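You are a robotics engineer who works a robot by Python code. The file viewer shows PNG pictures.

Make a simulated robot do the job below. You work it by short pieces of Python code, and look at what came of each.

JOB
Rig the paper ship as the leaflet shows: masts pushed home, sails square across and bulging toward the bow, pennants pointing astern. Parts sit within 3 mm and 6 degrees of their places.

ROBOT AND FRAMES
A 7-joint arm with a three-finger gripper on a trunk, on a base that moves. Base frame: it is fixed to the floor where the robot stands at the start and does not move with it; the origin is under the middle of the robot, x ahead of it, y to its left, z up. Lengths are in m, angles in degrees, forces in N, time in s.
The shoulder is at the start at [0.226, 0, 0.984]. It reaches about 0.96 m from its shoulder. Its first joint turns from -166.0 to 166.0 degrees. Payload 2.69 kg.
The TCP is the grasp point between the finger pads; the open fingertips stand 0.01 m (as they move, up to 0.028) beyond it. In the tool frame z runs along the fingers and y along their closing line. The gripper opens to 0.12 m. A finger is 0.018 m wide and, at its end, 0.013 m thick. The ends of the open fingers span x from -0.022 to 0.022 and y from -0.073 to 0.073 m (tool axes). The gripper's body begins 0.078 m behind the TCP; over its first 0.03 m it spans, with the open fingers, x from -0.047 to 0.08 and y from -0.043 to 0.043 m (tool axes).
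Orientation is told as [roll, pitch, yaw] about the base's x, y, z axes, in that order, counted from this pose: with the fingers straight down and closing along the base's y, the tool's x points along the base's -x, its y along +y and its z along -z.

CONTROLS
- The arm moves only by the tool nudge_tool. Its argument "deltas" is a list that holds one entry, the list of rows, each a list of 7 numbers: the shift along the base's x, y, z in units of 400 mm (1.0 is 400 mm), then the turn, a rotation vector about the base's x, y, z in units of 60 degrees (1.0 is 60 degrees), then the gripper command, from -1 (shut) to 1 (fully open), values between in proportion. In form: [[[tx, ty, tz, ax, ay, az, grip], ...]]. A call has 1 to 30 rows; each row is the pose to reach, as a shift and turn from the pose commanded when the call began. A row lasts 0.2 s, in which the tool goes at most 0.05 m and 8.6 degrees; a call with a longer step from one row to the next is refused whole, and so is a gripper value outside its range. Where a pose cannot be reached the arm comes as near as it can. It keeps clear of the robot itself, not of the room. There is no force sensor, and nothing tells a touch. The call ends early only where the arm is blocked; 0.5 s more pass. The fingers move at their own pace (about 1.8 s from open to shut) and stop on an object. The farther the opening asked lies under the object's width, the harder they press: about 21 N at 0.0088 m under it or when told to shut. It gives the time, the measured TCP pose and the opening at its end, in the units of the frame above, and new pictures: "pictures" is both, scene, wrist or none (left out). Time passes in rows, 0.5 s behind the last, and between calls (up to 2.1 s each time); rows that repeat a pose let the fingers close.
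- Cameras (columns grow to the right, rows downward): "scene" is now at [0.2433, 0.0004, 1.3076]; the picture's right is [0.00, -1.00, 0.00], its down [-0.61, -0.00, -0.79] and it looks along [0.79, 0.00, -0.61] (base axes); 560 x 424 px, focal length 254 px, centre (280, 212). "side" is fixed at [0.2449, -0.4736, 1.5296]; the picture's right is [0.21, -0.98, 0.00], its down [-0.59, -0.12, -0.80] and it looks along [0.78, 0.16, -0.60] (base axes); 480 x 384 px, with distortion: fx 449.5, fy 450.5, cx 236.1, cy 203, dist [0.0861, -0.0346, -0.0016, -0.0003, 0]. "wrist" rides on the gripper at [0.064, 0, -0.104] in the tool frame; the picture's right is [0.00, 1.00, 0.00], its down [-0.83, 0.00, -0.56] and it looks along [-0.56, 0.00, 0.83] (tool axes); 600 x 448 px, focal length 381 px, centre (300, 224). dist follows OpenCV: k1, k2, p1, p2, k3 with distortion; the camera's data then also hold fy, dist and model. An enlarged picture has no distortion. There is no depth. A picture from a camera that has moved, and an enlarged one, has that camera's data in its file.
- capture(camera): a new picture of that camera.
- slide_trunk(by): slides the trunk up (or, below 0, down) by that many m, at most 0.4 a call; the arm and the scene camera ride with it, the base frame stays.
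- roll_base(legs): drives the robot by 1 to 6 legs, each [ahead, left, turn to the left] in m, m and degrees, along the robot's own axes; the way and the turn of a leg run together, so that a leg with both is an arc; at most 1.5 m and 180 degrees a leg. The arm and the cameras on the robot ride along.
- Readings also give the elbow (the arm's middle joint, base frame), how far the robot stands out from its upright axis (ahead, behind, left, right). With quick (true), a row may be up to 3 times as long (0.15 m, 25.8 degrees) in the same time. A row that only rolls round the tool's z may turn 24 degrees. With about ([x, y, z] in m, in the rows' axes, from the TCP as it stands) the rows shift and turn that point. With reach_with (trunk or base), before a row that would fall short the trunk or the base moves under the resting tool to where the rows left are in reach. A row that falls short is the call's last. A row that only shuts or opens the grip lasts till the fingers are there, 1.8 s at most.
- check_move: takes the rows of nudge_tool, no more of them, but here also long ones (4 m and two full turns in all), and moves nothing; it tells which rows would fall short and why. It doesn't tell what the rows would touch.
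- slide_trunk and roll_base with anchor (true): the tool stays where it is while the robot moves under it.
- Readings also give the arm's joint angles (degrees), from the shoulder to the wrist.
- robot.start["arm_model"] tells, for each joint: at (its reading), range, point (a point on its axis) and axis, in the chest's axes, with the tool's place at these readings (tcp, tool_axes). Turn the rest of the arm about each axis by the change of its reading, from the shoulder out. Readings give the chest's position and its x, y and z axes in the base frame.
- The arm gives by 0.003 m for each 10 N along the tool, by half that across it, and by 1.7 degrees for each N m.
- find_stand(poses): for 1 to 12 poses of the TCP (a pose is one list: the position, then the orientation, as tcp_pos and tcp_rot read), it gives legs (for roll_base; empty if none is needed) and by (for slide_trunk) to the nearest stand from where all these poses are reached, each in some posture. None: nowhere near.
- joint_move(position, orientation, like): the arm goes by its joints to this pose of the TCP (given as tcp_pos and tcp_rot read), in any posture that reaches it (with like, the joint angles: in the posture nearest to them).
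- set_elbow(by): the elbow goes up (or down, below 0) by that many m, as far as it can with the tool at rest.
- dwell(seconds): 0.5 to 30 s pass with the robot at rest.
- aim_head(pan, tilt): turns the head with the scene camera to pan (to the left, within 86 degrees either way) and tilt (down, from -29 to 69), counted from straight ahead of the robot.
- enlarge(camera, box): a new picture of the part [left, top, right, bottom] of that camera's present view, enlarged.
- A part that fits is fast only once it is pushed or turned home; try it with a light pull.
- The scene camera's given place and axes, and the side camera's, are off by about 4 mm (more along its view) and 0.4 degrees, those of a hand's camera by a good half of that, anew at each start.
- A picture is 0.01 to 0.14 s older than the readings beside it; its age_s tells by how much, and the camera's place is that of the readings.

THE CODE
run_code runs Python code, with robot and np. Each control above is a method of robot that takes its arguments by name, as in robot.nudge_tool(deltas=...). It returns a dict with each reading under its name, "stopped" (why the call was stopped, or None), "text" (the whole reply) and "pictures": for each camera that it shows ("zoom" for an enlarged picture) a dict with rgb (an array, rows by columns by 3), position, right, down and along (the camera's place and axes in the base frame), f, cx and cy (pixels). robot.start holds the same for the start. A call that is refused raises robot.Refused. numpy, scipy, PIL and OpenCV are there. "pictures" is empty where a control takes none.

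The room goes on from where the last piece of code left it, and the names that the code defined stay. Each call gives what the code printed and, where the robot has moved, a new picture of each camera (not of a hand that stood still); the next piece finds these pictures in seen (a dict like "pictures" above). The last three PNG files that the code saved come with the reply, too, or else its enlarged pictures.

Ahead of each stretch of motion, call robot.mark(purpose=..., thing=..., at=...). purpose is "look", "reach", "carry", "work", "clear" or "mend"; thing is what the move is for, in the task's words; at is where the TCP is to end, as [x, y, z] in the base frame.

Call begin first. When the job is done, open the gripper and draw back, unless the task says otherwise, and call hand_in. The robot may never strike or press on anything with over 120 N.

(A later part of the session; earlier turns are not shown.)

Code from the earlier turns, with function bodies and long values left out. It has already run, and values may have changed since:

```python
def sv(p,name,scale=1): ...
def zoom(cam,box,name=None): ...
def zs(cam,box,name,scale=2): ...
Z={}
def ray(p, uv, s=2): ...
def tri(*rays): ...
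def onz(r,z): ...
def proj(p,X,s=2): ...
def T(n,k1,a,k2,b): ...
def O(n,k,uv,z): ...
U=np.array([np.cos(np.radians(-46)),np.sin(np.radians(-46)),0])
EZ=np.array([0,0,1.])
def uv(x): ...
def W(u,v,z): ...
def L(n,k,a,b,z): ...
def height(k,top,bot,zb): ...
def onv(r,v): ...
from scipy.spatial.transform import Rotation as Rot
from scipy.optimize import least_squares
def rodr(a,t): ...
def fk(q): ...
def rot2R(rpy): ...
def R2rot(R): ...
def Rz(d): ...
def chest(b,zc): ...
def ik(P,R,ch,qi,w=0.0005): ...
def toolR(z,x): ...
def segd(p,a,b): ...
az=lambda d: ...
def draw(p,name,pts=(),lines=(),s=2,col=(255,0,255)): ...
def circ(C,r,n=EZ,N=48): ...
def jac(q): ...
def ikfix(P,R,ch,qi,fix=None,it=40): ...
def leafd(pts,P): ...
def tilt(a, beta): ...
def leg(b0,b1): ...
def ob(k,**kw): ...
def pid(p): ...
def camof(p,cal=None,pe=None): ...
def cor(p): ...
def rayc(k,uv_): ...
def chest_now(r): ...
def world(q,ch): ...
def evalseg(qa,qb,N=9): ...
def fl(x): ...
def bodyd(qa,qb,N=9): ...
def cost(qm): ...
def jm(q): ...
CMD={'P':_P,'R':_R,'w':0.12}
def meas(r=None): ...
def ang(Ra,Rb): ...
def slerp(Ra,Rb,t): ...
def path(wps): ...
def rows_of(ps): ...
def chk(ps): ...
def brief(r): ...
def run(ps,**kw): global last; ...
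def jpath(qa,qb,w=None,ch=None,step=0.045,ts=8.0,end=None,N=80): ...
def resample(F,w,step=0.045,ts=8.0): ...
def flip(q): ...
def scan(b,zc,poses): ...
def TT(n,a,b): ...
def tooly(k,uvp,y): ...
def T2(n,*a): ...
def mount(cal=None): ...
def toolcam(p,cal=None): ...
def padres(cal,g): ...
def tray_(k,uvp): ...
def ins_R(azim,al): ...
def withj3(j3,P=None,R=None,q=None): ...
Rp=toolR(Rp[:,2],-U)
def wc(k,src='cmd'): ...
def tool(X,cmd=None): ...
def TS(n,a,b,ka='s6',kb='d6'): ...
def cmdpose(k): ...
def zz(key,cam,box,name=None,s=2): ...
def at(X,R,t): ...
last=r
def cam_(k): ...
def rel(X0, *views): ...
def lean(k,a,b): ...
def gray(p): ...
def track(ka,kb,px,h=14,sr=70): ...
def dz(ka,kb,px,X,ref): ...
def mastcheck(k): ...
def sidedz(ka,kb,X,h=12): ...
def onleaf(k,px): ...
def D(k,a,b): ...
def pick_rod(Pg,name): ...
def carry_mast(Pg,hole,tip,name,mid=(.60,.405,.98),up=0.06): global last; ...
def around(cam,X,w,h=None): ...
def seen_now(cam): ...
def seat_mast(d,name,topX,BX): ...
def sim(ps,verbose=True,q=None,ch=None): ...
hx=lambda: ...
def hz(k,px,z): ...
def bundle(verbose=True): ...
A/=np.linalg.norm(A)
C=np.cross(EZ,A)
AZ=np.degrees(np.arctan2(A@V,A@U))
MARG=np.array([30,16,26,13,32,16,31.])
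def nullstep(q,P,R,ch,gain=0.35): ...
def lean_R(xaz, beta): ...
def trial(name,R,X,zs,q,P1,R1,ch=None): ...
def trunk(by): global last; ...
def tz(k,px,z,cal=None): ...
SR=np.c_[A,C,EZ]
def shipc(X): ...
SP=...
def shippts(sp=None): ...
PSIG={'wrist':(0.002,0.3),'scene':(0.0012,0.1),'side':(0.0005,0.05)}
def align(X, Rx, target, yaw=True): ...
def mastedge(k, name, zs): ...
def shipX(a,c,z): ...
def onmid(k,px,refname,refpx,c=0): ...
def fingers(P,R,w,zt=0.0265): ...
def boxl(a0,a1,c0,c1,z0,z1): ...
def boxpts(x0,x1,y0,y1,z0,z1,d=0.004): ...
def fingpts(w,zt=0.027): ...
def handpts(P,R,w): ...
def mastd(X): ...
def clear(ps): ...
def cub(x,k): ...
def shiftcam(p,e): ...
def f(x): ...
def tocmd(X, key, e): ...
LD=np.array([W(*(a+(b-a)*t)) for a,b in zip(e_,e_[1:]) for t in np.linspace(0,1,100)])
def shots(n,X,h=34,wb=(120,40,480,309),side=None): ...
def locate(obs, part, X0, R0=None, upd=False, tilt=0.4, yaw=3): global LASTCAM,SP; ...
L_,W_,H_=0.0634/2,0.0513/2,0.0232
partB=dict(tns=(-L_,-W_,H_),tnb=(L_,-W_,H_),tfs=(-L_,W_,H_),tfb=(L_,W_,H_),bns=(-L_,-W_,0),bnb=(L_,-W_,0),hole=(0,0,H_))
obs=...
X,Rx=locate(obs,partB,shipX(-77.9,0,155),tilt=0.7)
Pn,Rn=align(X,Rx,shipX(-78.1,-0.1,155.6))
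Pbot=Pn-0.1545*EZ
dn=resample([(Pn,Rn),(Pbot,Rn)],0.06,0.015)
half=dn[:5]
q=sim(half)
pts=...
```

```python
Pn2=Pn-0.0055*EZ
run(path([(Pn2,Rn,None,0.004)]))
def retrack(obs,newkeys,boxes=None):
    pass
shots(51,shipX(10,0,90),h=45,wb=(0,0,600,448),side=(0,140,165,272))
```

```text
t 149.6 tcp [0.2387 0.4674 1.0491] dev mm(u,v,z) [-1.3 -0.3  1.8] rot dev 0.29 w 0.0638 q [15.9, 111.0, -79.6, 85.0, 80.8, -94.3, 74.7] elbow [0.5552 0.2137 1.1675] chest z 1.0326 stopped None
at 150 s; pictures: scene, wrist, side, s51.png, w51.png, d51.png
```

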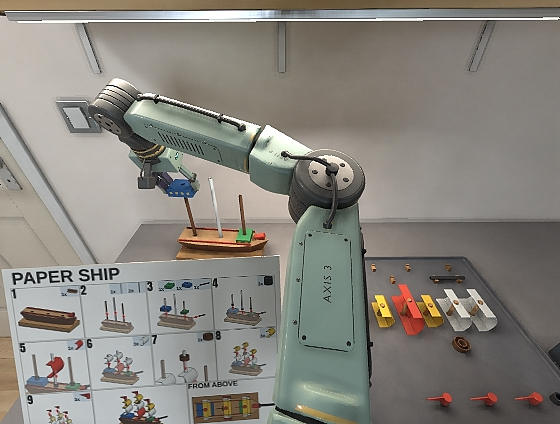

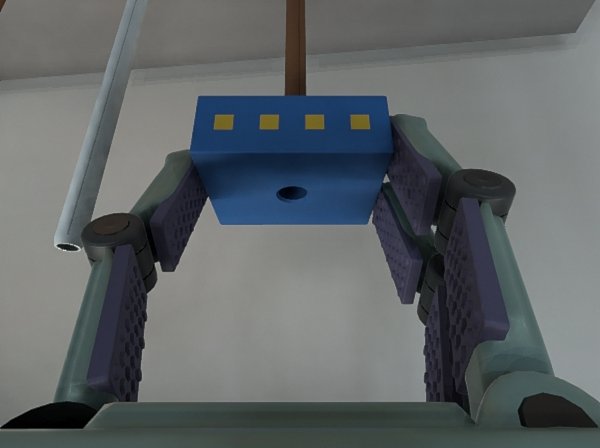

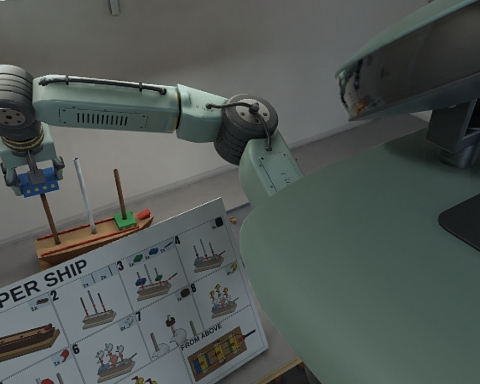

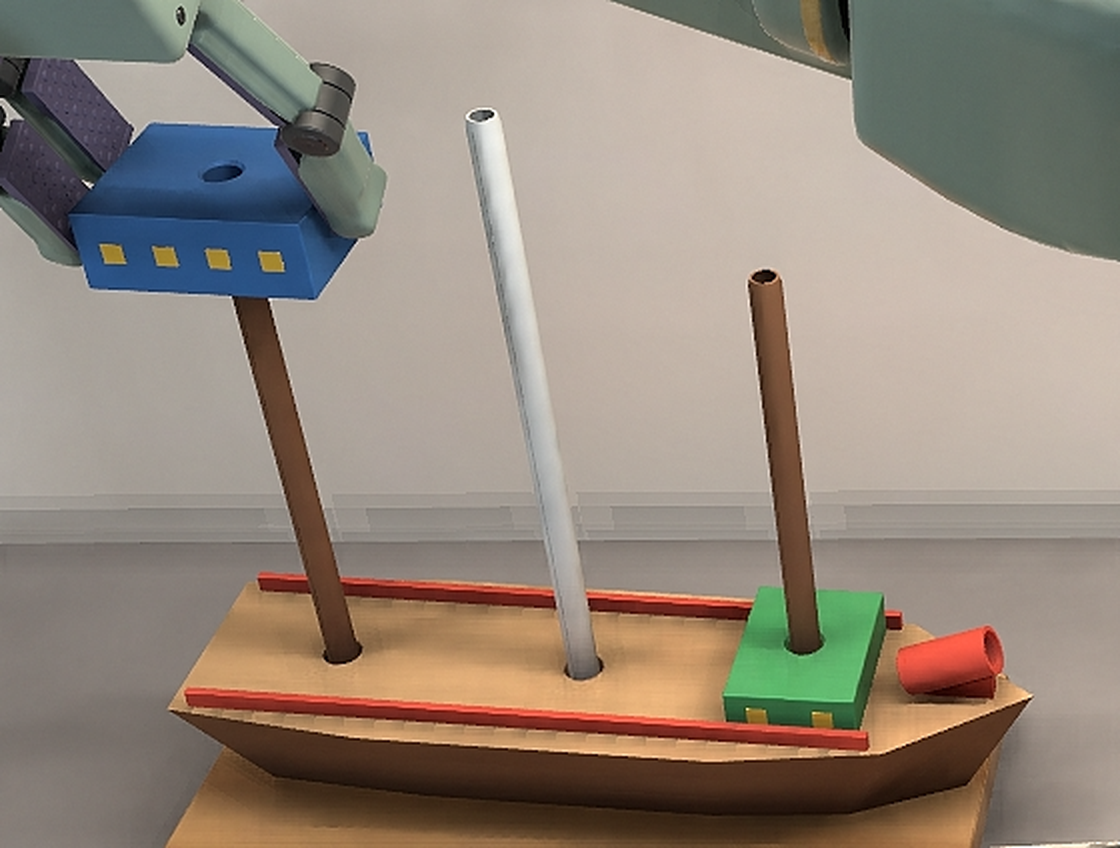

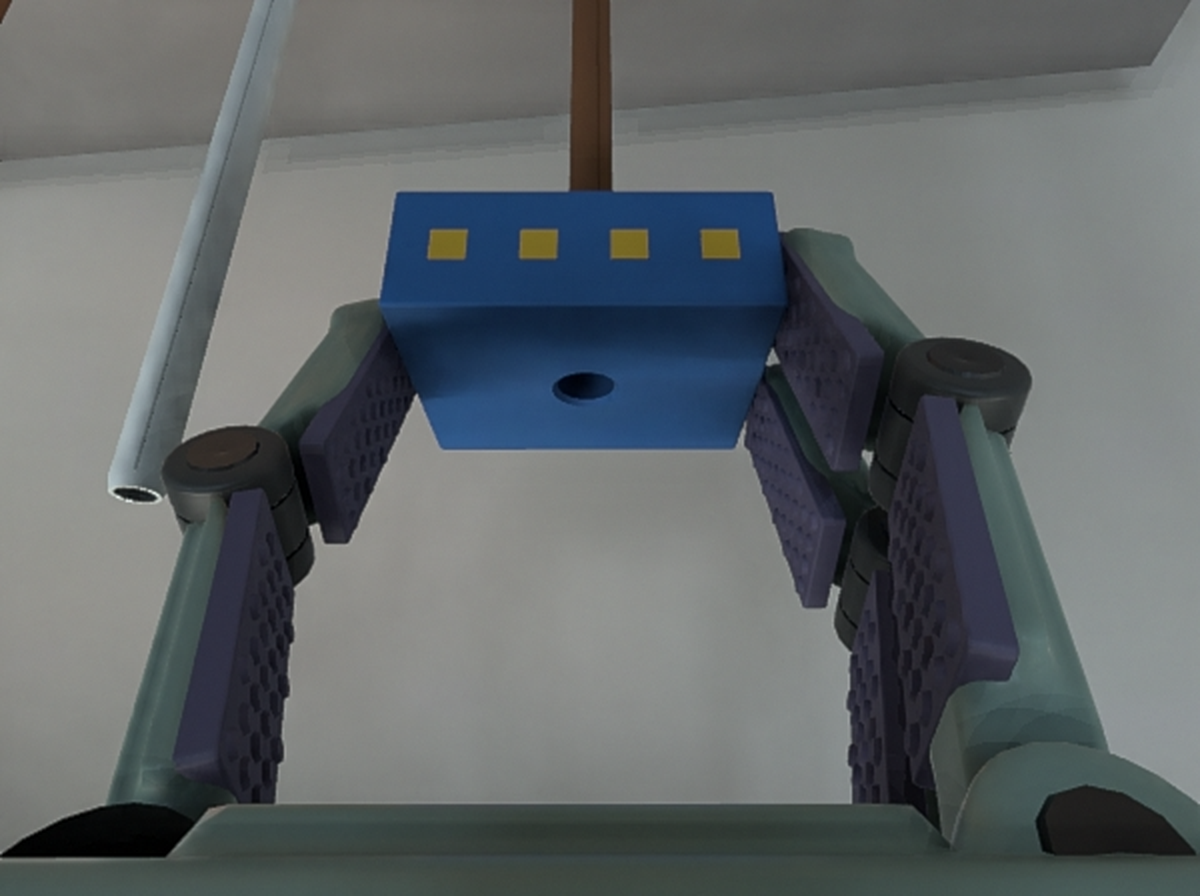

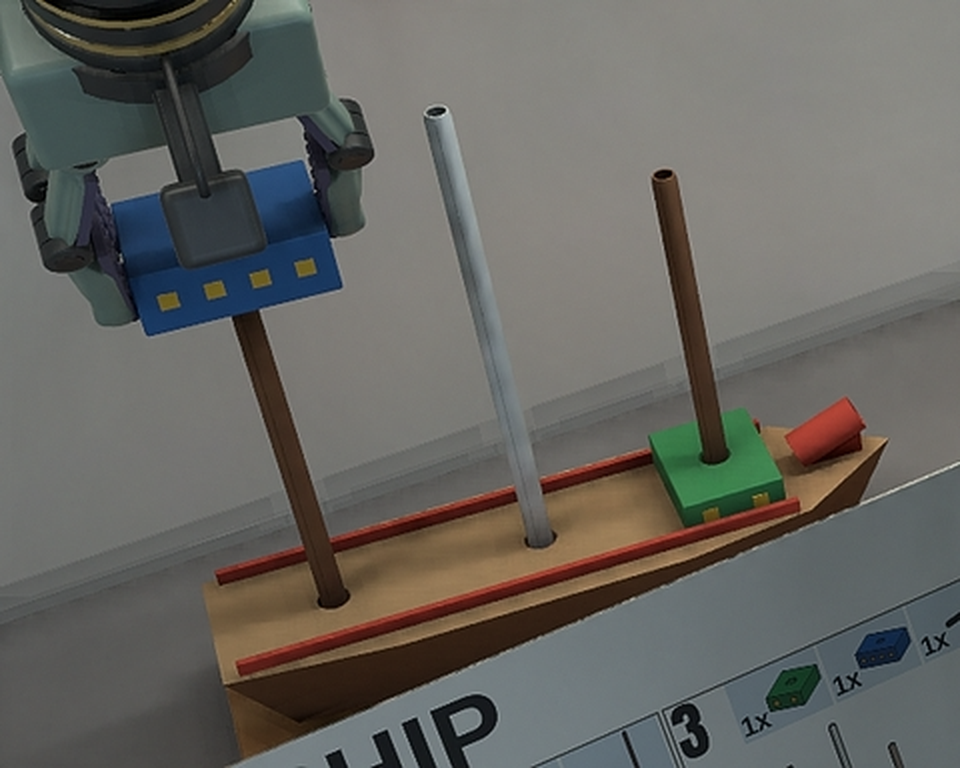

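```python
SHIP_S=dict(tM=(482,116),tF=(765,277),hA=(342,653),hM=(584,668),bow=(1031,698),stR=(169,711),stL=(249,583))
SHIP_D=dict(tM=(436,111),tF=(665,175),hA=(333,598),hM=(541,539),bow=(887,438),stR=(224,685),stL=(204,587))
WB=dict(tnb=(381,303),tns=(786,304),tfb=(441,449),tfs=(736,449),bnb=(397,192),bns=(772,192),hole=(584,388))
obs={'s51':dict(tns=(70,213),tnb=(298,223),tfs=(151,123),tfb=(368,133),bns=(89,288),bnb=(316,299),hole=(223,172),lA=[(252,301)],**SHIP_S),
'd51':dict(tfs=(112,204),tfb=(303,161),bns=(146,336),bnb=(342,288),lA=[(245,316)],**SHIP_D),
'w51':dict(tM=(136,494),lA=[(591,188),(591.5,2)],lM=[(274,2),(166,380)],**WB)}
X,Rx=locate(obs,partB,shipX(-77.9,0,150),tilt=0.7)
```

```text
out w51 lM [3.  0.9]
part in ship mm [-77.5    1.11 149.3 ] sd [0.19 0.39 0.28] rot deg [-0.48  0.13  0.07] ship [ -78.1   72.1  141.4 -121.5  -30.9  148.   194.3]
  hand camera true-cmd (a,c,z) mm [ 0.2 -2.1 -2.1] [-0.02  0.21  0.04]
at 150 s; pictures: none, as the robot has not moved
```

```python
Pn=CMD['P']-0.0006*A-0.0008*C
run(path([(Pn-0.002*EZ,None,None,0.004),(Pn-0.008*EZ,None,None,0.003),(Pn-0.035*EZ,None,None,0.009)]))
shots(52,shipX(10,0,90),h=45,wb=(0,0,600,448),side=(0,140,165,272))
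print(mastedge('d52','A',[0.03,0.05,0.07]))
```

```text
t 151.3 tcp [0.2399 0.4661 1.0119] dev mm(u,v,z) [ 0.6 -0.9 -0.4] rot dev 0.39 w 0.0638 q [16.5, 108.7, -82.0, 88.2, 78.8, -92.3, 77.9] elbow [0.5593 0.2202 1.1537] chest z 1.0327 stopped None
[(np.float64(-0.35), np.float64(10.1)), (np.float64(-0.38), np.float64(9.9)), (np.float64(-0.43), np.float64(9.9))]
at 151 s; pictures: scene, wrist, side, s52.png, w52.png, d52.png
```

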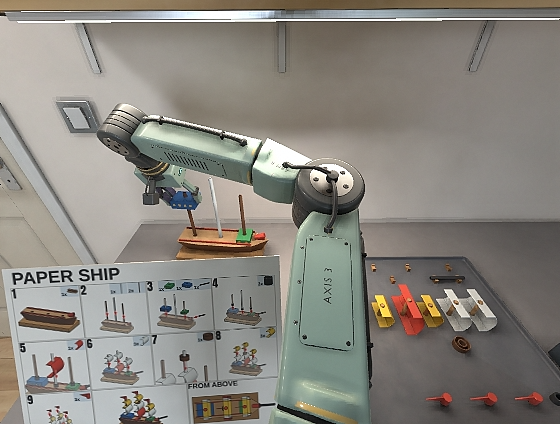

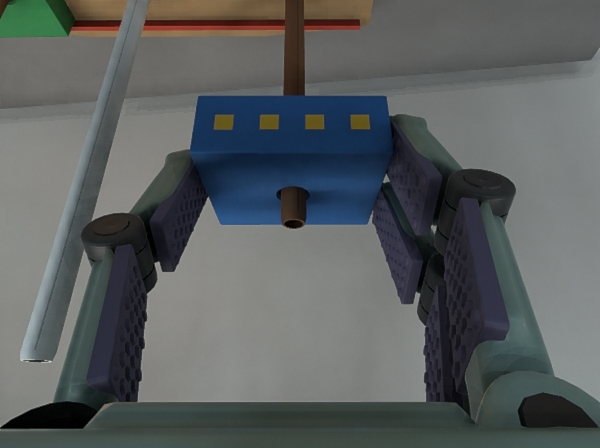

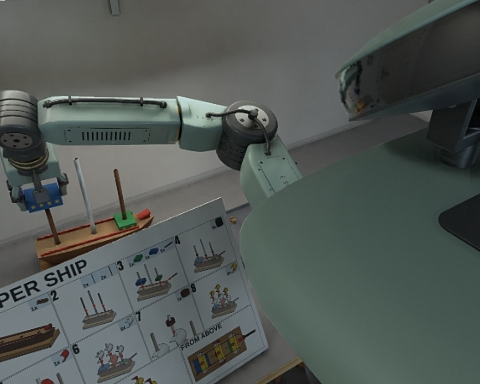

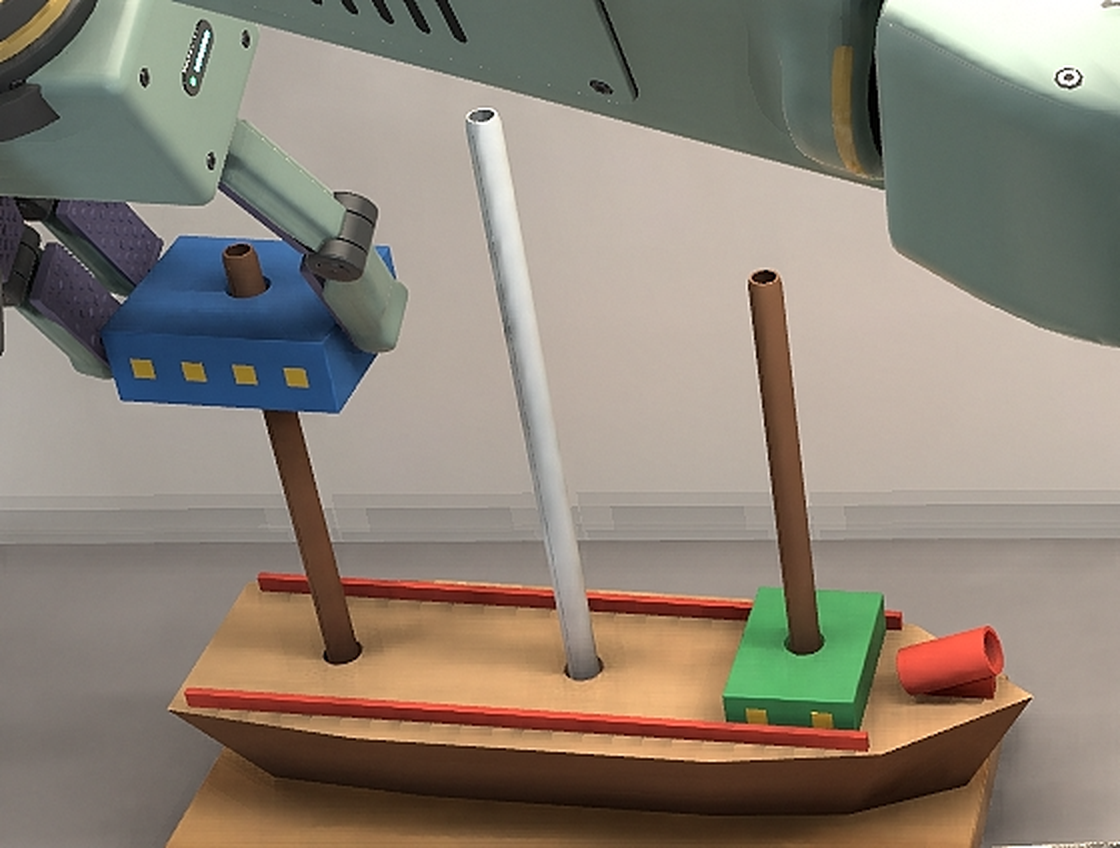

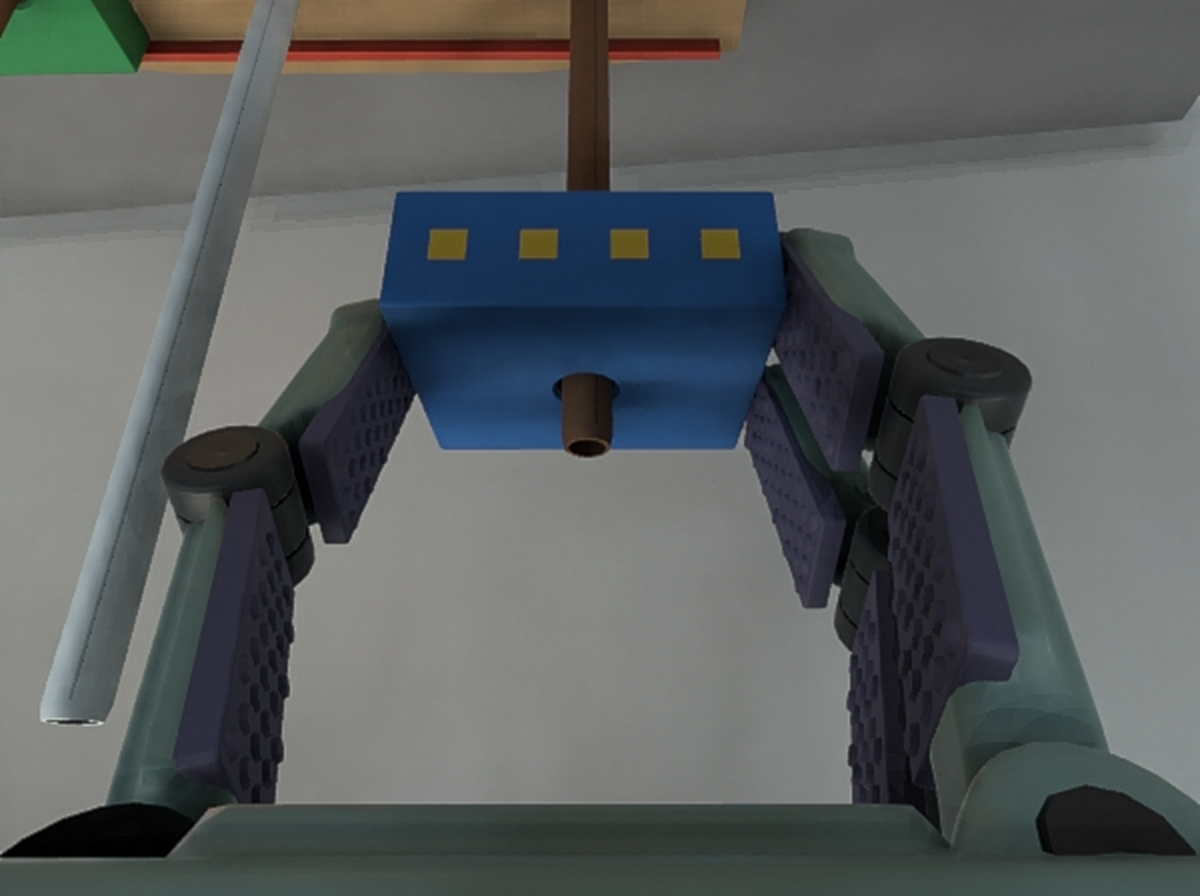

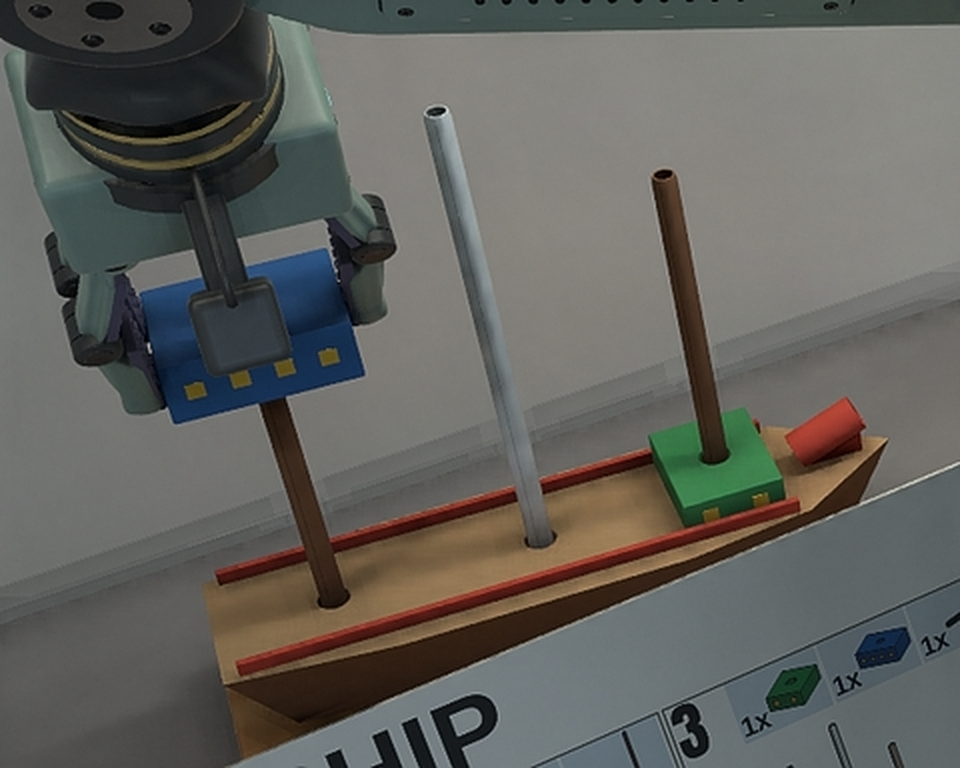

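```python
obs={'s52':dict(tns=(101,332),tnb=(322,342),tfs=(178,236),tfb=(390,246),bns=(119,401),bnb=(339,413),tA=(237,250),lA=[(282,415)],**SHIP_S),
'd52':dict(tfs=(140,294),tfb=(327,250),bns=(173,424),bnb=(364,375),lA=[(274,404)],**SHIP_D),
'w52':dict(tM=(75,720),tA=(587,447),lA=[(589,188),(589.5,2)],lM=[(279,2),(130,500)],**WB)}
X,Rx=locate(obs,partB,shipX(-77.9,0,114),tilt=0.7)
```

```text
out w52 tM [-4.2 -0.2]
  out w52 lM [0.7 4.6]
part in ship mm [-78.    -0.08 112.61] sd [0.19 0.39 0.29] rot deg [-0.39  0.08 -0.07] ship [ -78.1   72.1  141.4 -121.5  -30.9  148.1  194.3]
  hand camera true-cmd (a,c,z) mm [-0.  -2.6 -3.6] [0.03 0.09 0.05]
at 151 s; pictures: none, as the robot has not moved
```

```python
Pn=CMD['P']-0.0002*A
ps=path([(Pn-0.062*EZ,None,None,0.016)]);sim(ps);clear(ps)
run(ps)
shots(53,shipX(10,0,90),h=45,wb=(0,0,600,448),side=(0,140,165,272))
```

```text
sim: n 4 q [ 17. 104. -86.  92.  75. -89.  81.] elbow [0.5662 0.2279 1.1244] min elbow z 1.124 leaf 0.081 err 0.0000 wrist top 1.201 margin 16
hand: leaflet 0.148 masts mm {'A': np.float64(25.3), 'M': np.float64(24.2), 'F': np.float64(94.7)} lowest z 0.9159
t 152.7 tcp [0.2393 0.4665 0.9503] dev mm(u,v,z) [ 0.3 -0.5 -0. ] rot dev 0.40 w 0.0638 q [17.3, 104.4, -86.1, 92.3, 74.7, -88.8, 81.7] elbow [0.5702 0.2307 1.1238] chest z 1.0318 stopped None
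at 153 s; pictures: scene, wrist, side, s53.png, w53.png, d53.png
```

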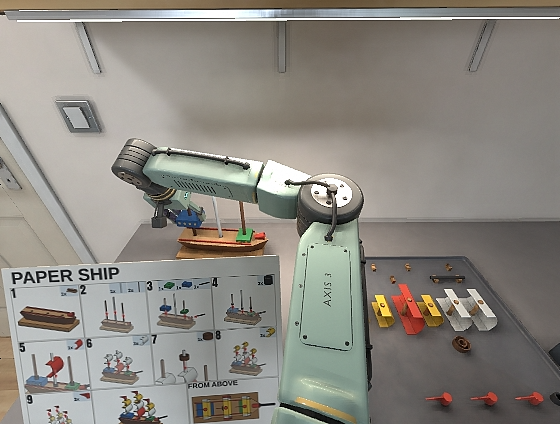

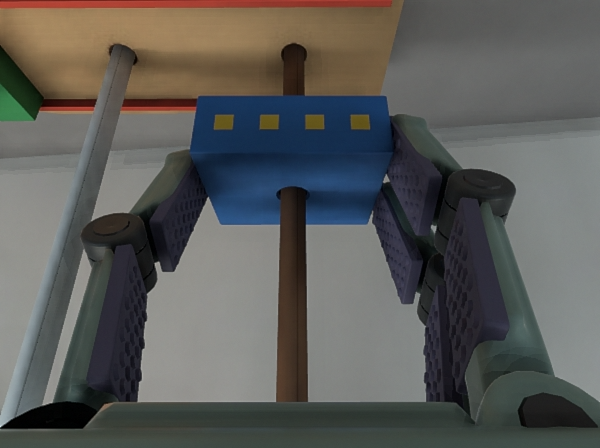

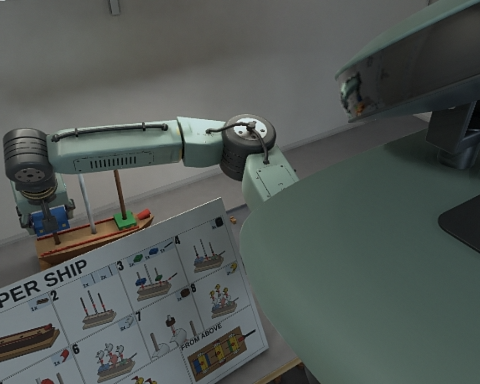

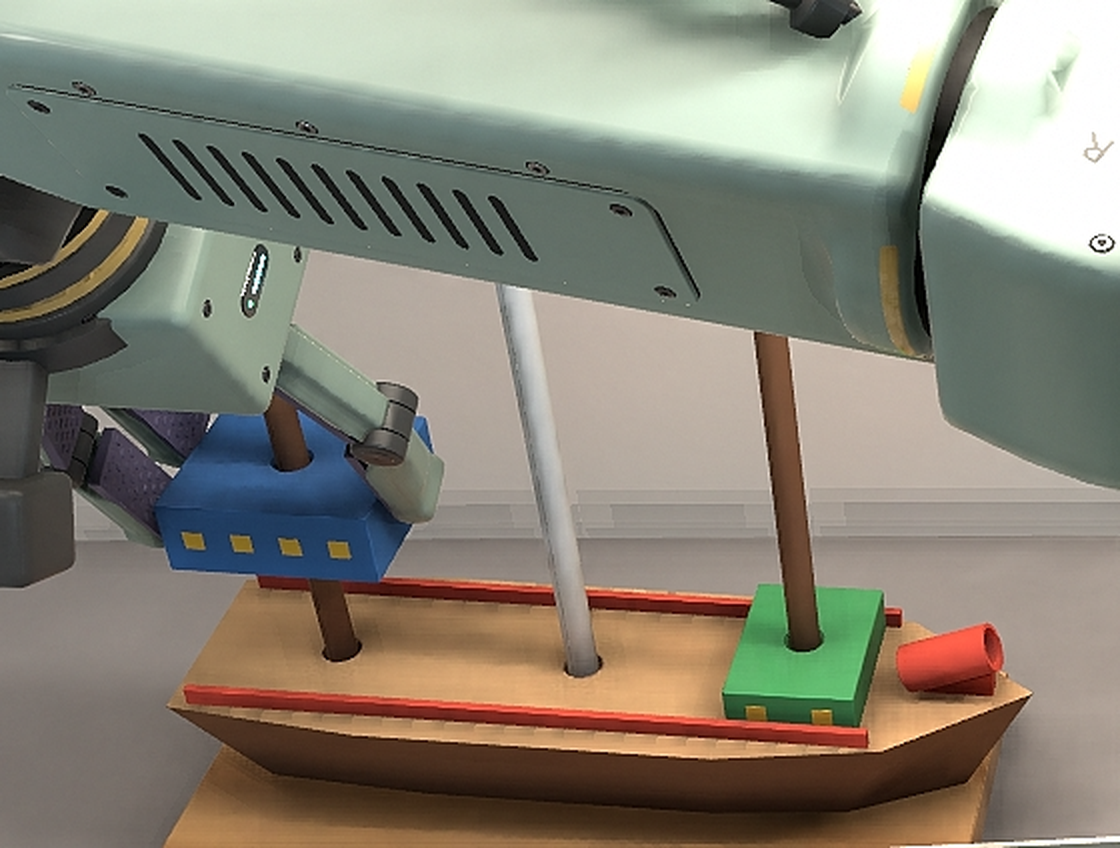

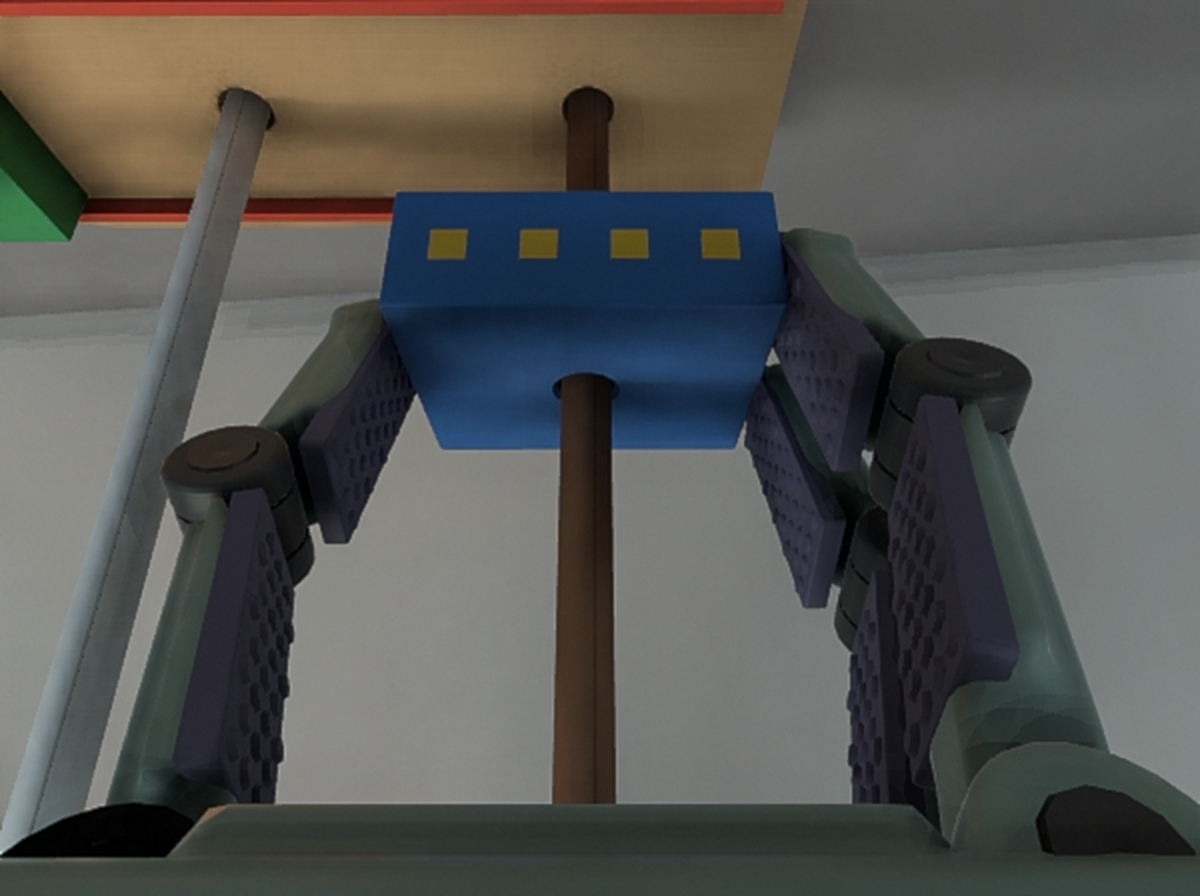

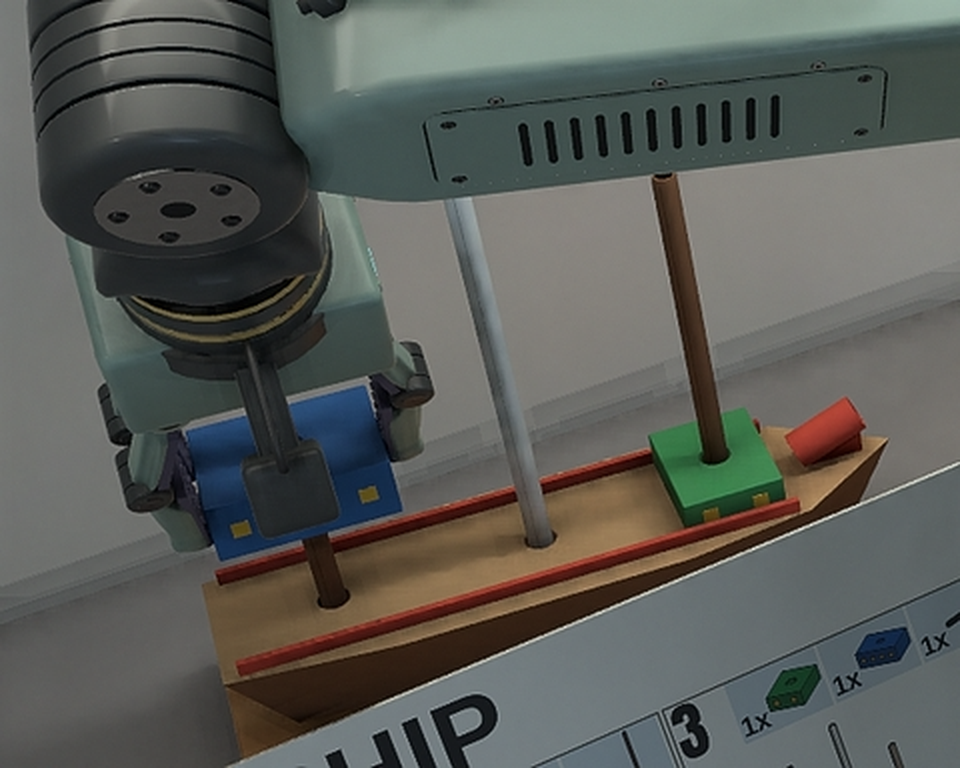

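```python
obs={'s53':dict(tns=(156,507),tnb=(364,517),tfb=(428,417),bns=(173,570),bnb=(380,582),hA=(342,650),hM=(583,666),bow=(1030,695),stR=(167,708),stL=(248,580),lA=[(325,585),(283,415)]),
'd53':dict(tfs=(187,433),tfb=(366,387),bns=(218,561),bnb=(402,511),hA=(333,598),hM=(541,539),bow=(887,438),stR=(224,685),stL=(204,587),lA=[(316,543)]),
'w53':dict(hA=(588,105),hM=(246,108),lA=[(588,188),(584,800)],lM=[(130,500),(45,780)],**WB)}
X,Rx=locate(obs,partB,shipX(-77.9,0,50),tilt=0.7)
h=shipc(X)[2]
Pn,Rn=align(X,Rx,shipX(-78.1,0,h*1000))
print(np.round(SR.T@(Pn-CMD['P'])*1000,2))
ps=path([(Pn-(h-0.009)*EZ,Rn,None,0.014),(Pn-(h-0.0005)*EZ,None,None,0.003)]);sim(ps);clear(ps)
```

```text
part in ship mm [-77.97   0.82  50.11] sd [0.21 0.4  0.34] rot deg [-0.61 -0.44 -0.66] ship [ -78.    72.   141.3 -121.6  -30.9  147.9  194.2]
  hand camera true-cmd (a,c,z) mm [-0.2 -1.3 -4.1] [ 0.09 -0.03  0.  ]
[ 0.02 -0.83  0.  ]
sim: n 6 q [ 18. 101. -90.  94.  71. -86.  83.] elbow [0.5708 0.233  1.1004] min elbow z 1.100 leaf 0.073 err 0.0000 wrist top 1.141 margin 21
hand: leaflet 0.123 masts mm {'A': np.float64(11.8), 'M': np.float64(24.4), 'F': np.float64(94.9)} lowest z 0.8663
at 153 s; pictures: none, as the robot has not moved
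```

```python
dR=Rot.from_rotvec([0,0,np.radians(0.4)]).as_matrix();Rn=dR@CMD['R'];Pn=X+dR@(CMD['P']-X)-0.0005*C
run(path([(Pn-(h-0.009)*EZ,Rn,None,0.014),(Pn-(h-0.0005)*EZ,None,None,0.003)]))
shots(54,shipX(-50,0,20),h=30,wb=(120,20,480,289),side=None)
draw(cam_('s54'),'s54.png',lines=boxl(-78-31.7,-78+31.7,-25.6,25.6,0,23.2),pts=[shippts()['stR'],shippts()['hM']])
```

```text
t 154.2 tcp [0.2382 0.4674 0.9002] dev mm(u,v,z) [-0.8  0.9 -0.5] rot dev 0.36 w 0.0638 q [17.7, 101.1, -89.6, 94.4, 71.0, -85.7, 83.8] elbow [0.5678 0.2327 1.098 ] chest z 1.0307 stopped None
at 154 s; pictures: scene, wrist, side, w54.png, s54.png
```

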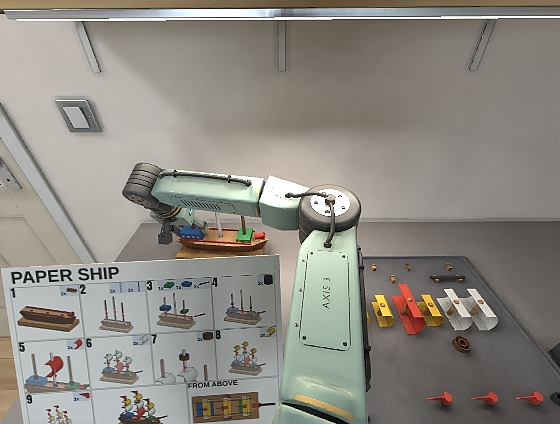

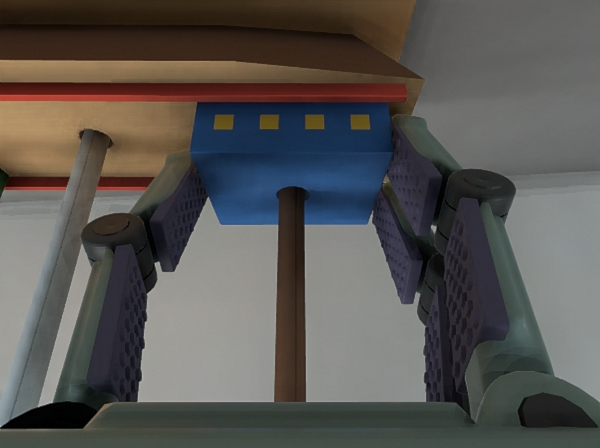

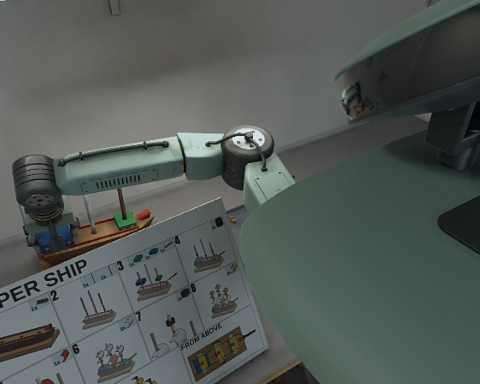

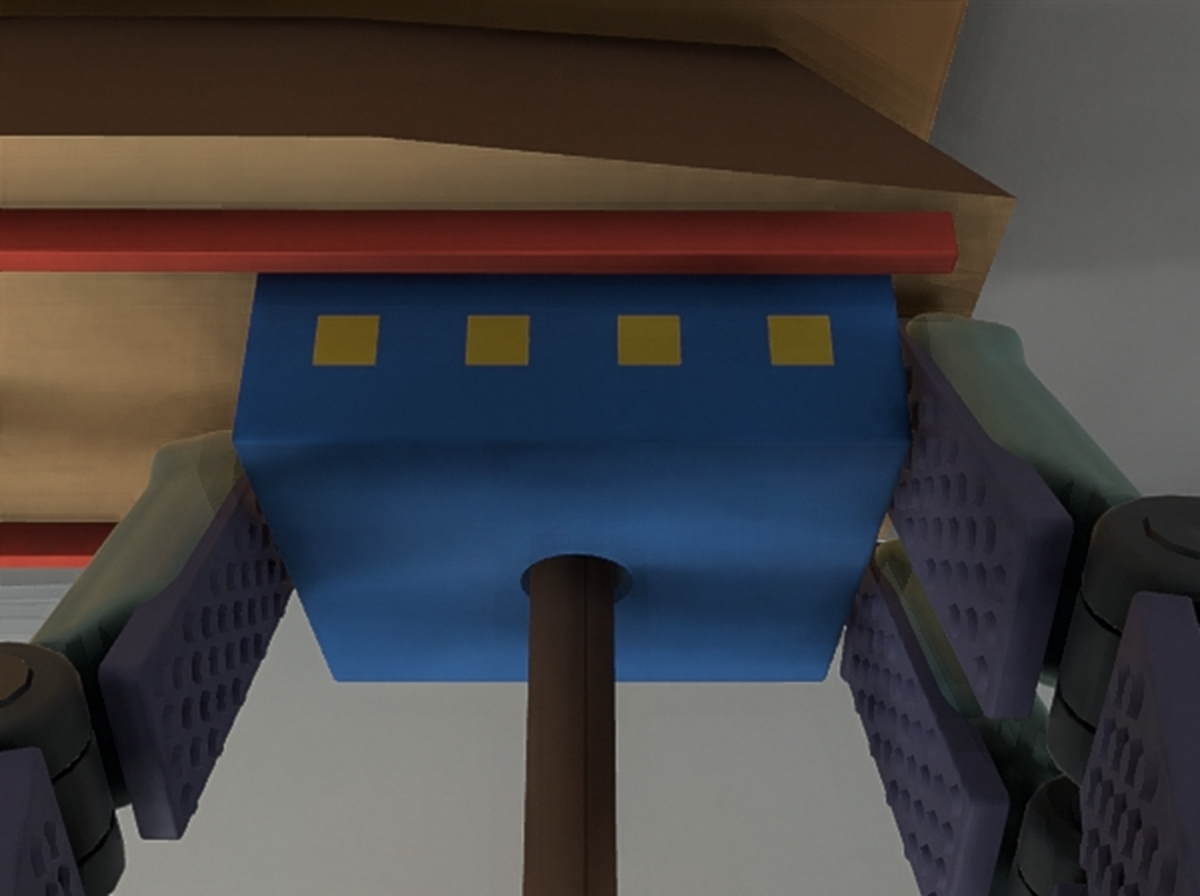

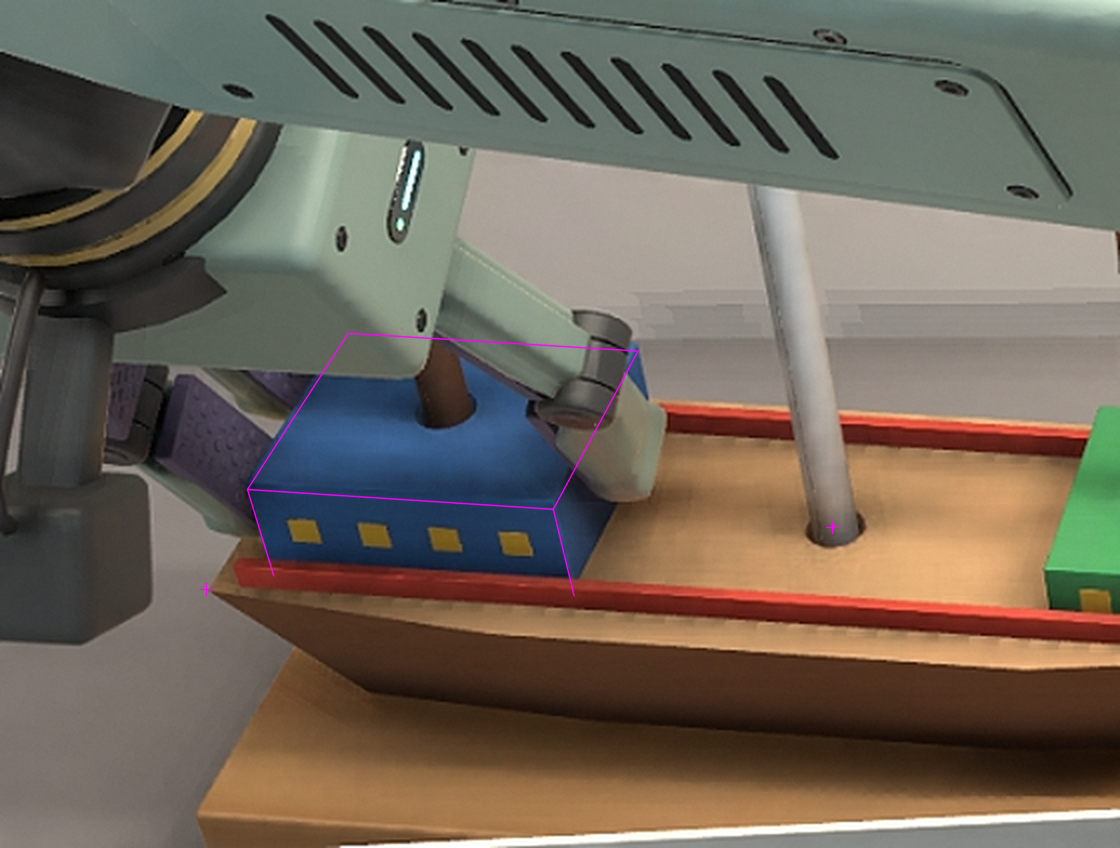

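```python
zz('L54','scene',[185,372,281,424],'L54.png')
zz('L54b','scene',[150,288,210,333],'L54b.png')
c=cam_('s48b')
for n,px,z in [('L end',(255,281),0.818),('R end',(680,279),0.818),('crL bl',(307,353),0.806),('crL br',(340,353),0.806),('crR bl',(596,352),0.806),('crR br',(630,352),0.806)]:
    print(n,uv(onz(ray(c,px),z)))
X=onz(ray(c,(596,352)),0.806)
for z in (0,0.008,0.010,0.012,0.014):print(z,proj(c,X+z*EZ))
print(np.round(Rp,3), np.degrees(np.arccos(-Rp[2,2])), Rp[:,0]@U, Rp[:,2]@U)
```

```text
L end [0.893 0.353 0.818]
R end [0.984  0.3533 0.818 ]
crL bl [0.9036 0.3436 0.806 ]
crL br [0.9107 0.3435 0.806 ]
crR bl [0.9654 0.3437 0.806 ]
crR br [0.9727 0.3436 0.806 ]
0 [596. 352.]
0.008 [611.2799 327.4876]
0.01 [615.1331 321.3062]
0.012 [618.9997 315.1034]
0.014 [622.8797 308.8789]
[[-0.684  0.719  0.121]
 [ 0.708  0.695 -0.125]
 [-0.174  0.    -0.985]] 9.999999999999975 -0.984807753012208 0.17364817766693033
at 154 s; pictures: L54.png, L54b.png
```

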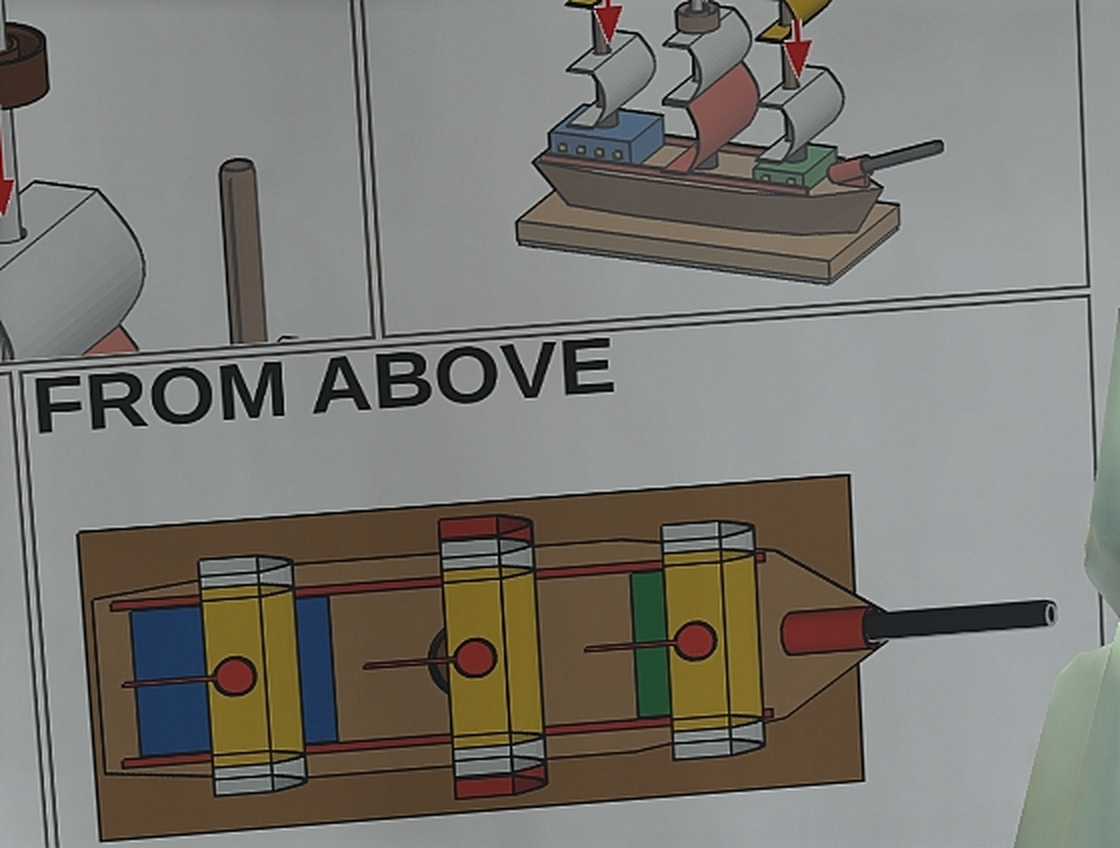

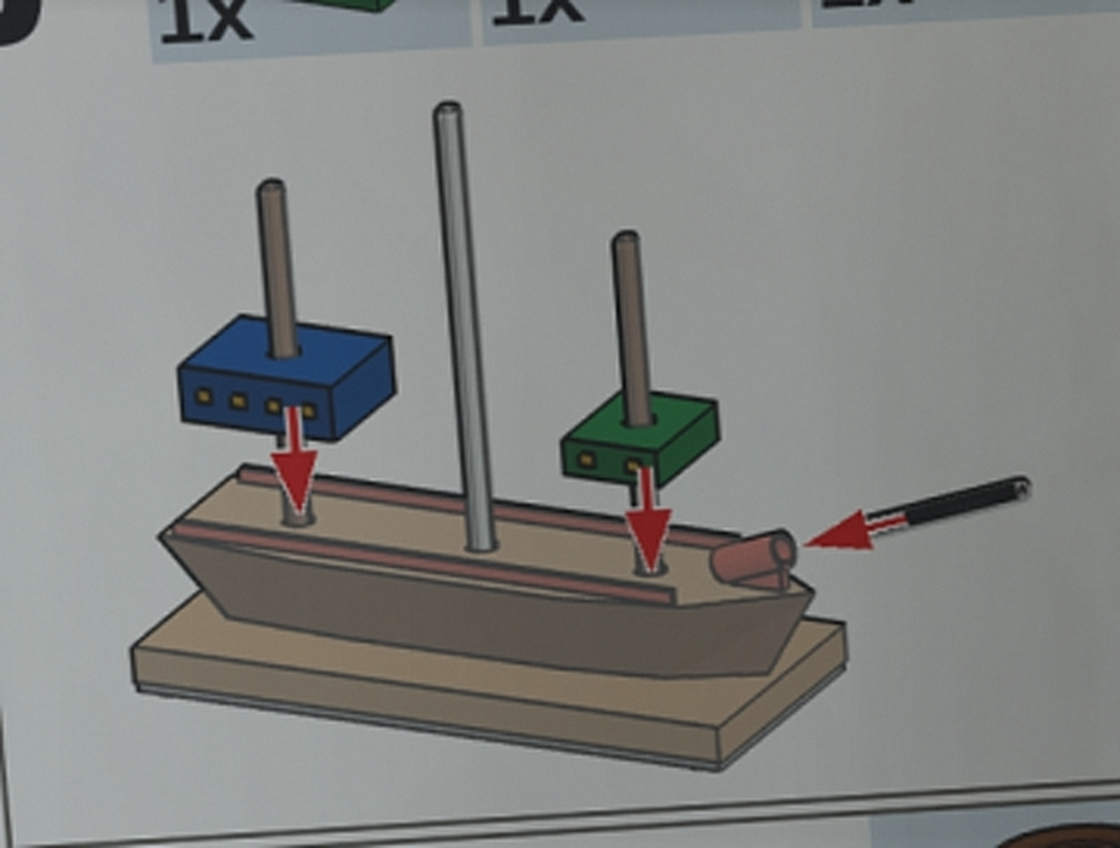

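```python
Rk=lean_R(0,25);tipk=np.array([0,0,0.027])
Kc=W(0.939,0.3532,0.806+0.0113)
Pk=at(Kc,Rk,tipk);Pkpre=Pk-0.03*Rk[:,2]
Rn=CMD['R'];Pn=CMD['P']
F=[(Pn+0.012*EZ-0.004*C,Rn),(Pn-0.075*Rn[:,2]+0.01*EZ,Rn),(W(0.30,0.395,1.0),Rn),(W(0.52,0.385,0.995),slerp(Rn,Rk,0.15)),(W(0.86,0.355,0.94),slerp(Rn,Rk,0.85)),(Pkpre+0.025*EZ,Rk),(Pkpre,Rk)]
ps0=path([(None,None,0.070),(F[0][0],Rn,None,0.013)]);ps1=resample(F,0.070)
ps1=[(P,R,0.070 if i<4 else 0.026) for i,(P,R,w) in enumerate(ps1)]
ps=ps0+ps1
q=sim(ps);sim(ps1[1:]);clear(ps);chk(ps);q=sim([(Pk,Rk,0.02)],q=q)
dK=A*np.cos(np.radians(25))+EZ*np.sin(np.radians(25));MO=shipX(130.1,0,18.0)
Rki=lean_R(AZ,0)
endk=Rk.T@(W(0.893,0.3532,0.818)-Pk);print(endk)
Pi=at(MO+0.006*dK,Rki,endk)
F2=[(Pk,Rk),(Pk+0.04*EZ,Rk),(W(0.62,0.44,0.96),Rki),(Pi+0.03*dK,Rki),(Pi,Rki),(Pi-0.031*dK,Rki)]
p2=resample(F2,0.009);sim(p2,q=q);clear(p2[-4:])
```

```text
sim: n 22 q [  60.   92.  -77.   20.   98. -112. -126.] elbow [0.792  0.0958 1.0527] min elbow z 1.010 leaf 0.073 err 0.0120 wrist top 1.157 margin 2
sim: n 19 q [  60.   92.  -77.   20.   98. -112. -126.] elbow [0.792  0.0958 1.0527] min elbow z 1.010 leaf 0.101 err 0.0120 wrist top 1.157 margin 2
hand: leaflet 0.059 masts mm {'A': np.float64(11.4), 'M': np.float64(20.4), 'F': np.float64(37.0)} lowest z 0.8352
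would fall short: row 22 (row 22: joint 6 at its end (1 is at the shoulder); short by 0.03 m and 2.0 degrees; no clear posture reaches the last pose from here; it does with the base 0.0 m ahead and -0.1 to the left; it does with the tool turned by [19.0, -20.0, -13.0] degrees about the base axes; with reach_with the robot looks for a place from which the rows are in reach)
sim: n 1 q [  57.   91.  -78.   14.   98. -110. -129.] elbow [0.7792 0.1136 1.0411] min elbow z 1.041 leaf 0.208 err 0.0000 wrist top 1.055 margin 5
[-0.042   0.      0.0458]
sim: n 13 q [ 40. 102. -86.  84. 102. -95. -39.] elbow [0.6959 0.1792 1.1083] min elbow z 1.050 leaf 0.160 err 0.0004 wrist top 1.194 margin 2
hand: leaflet 0.214 masts mm {'A': np.float64(175.7), 'M': np.float64(97.7), 'F': np.float64(25.7)} lowest z 0.8867
at 154 s; pictures: scene, wrist, side
```

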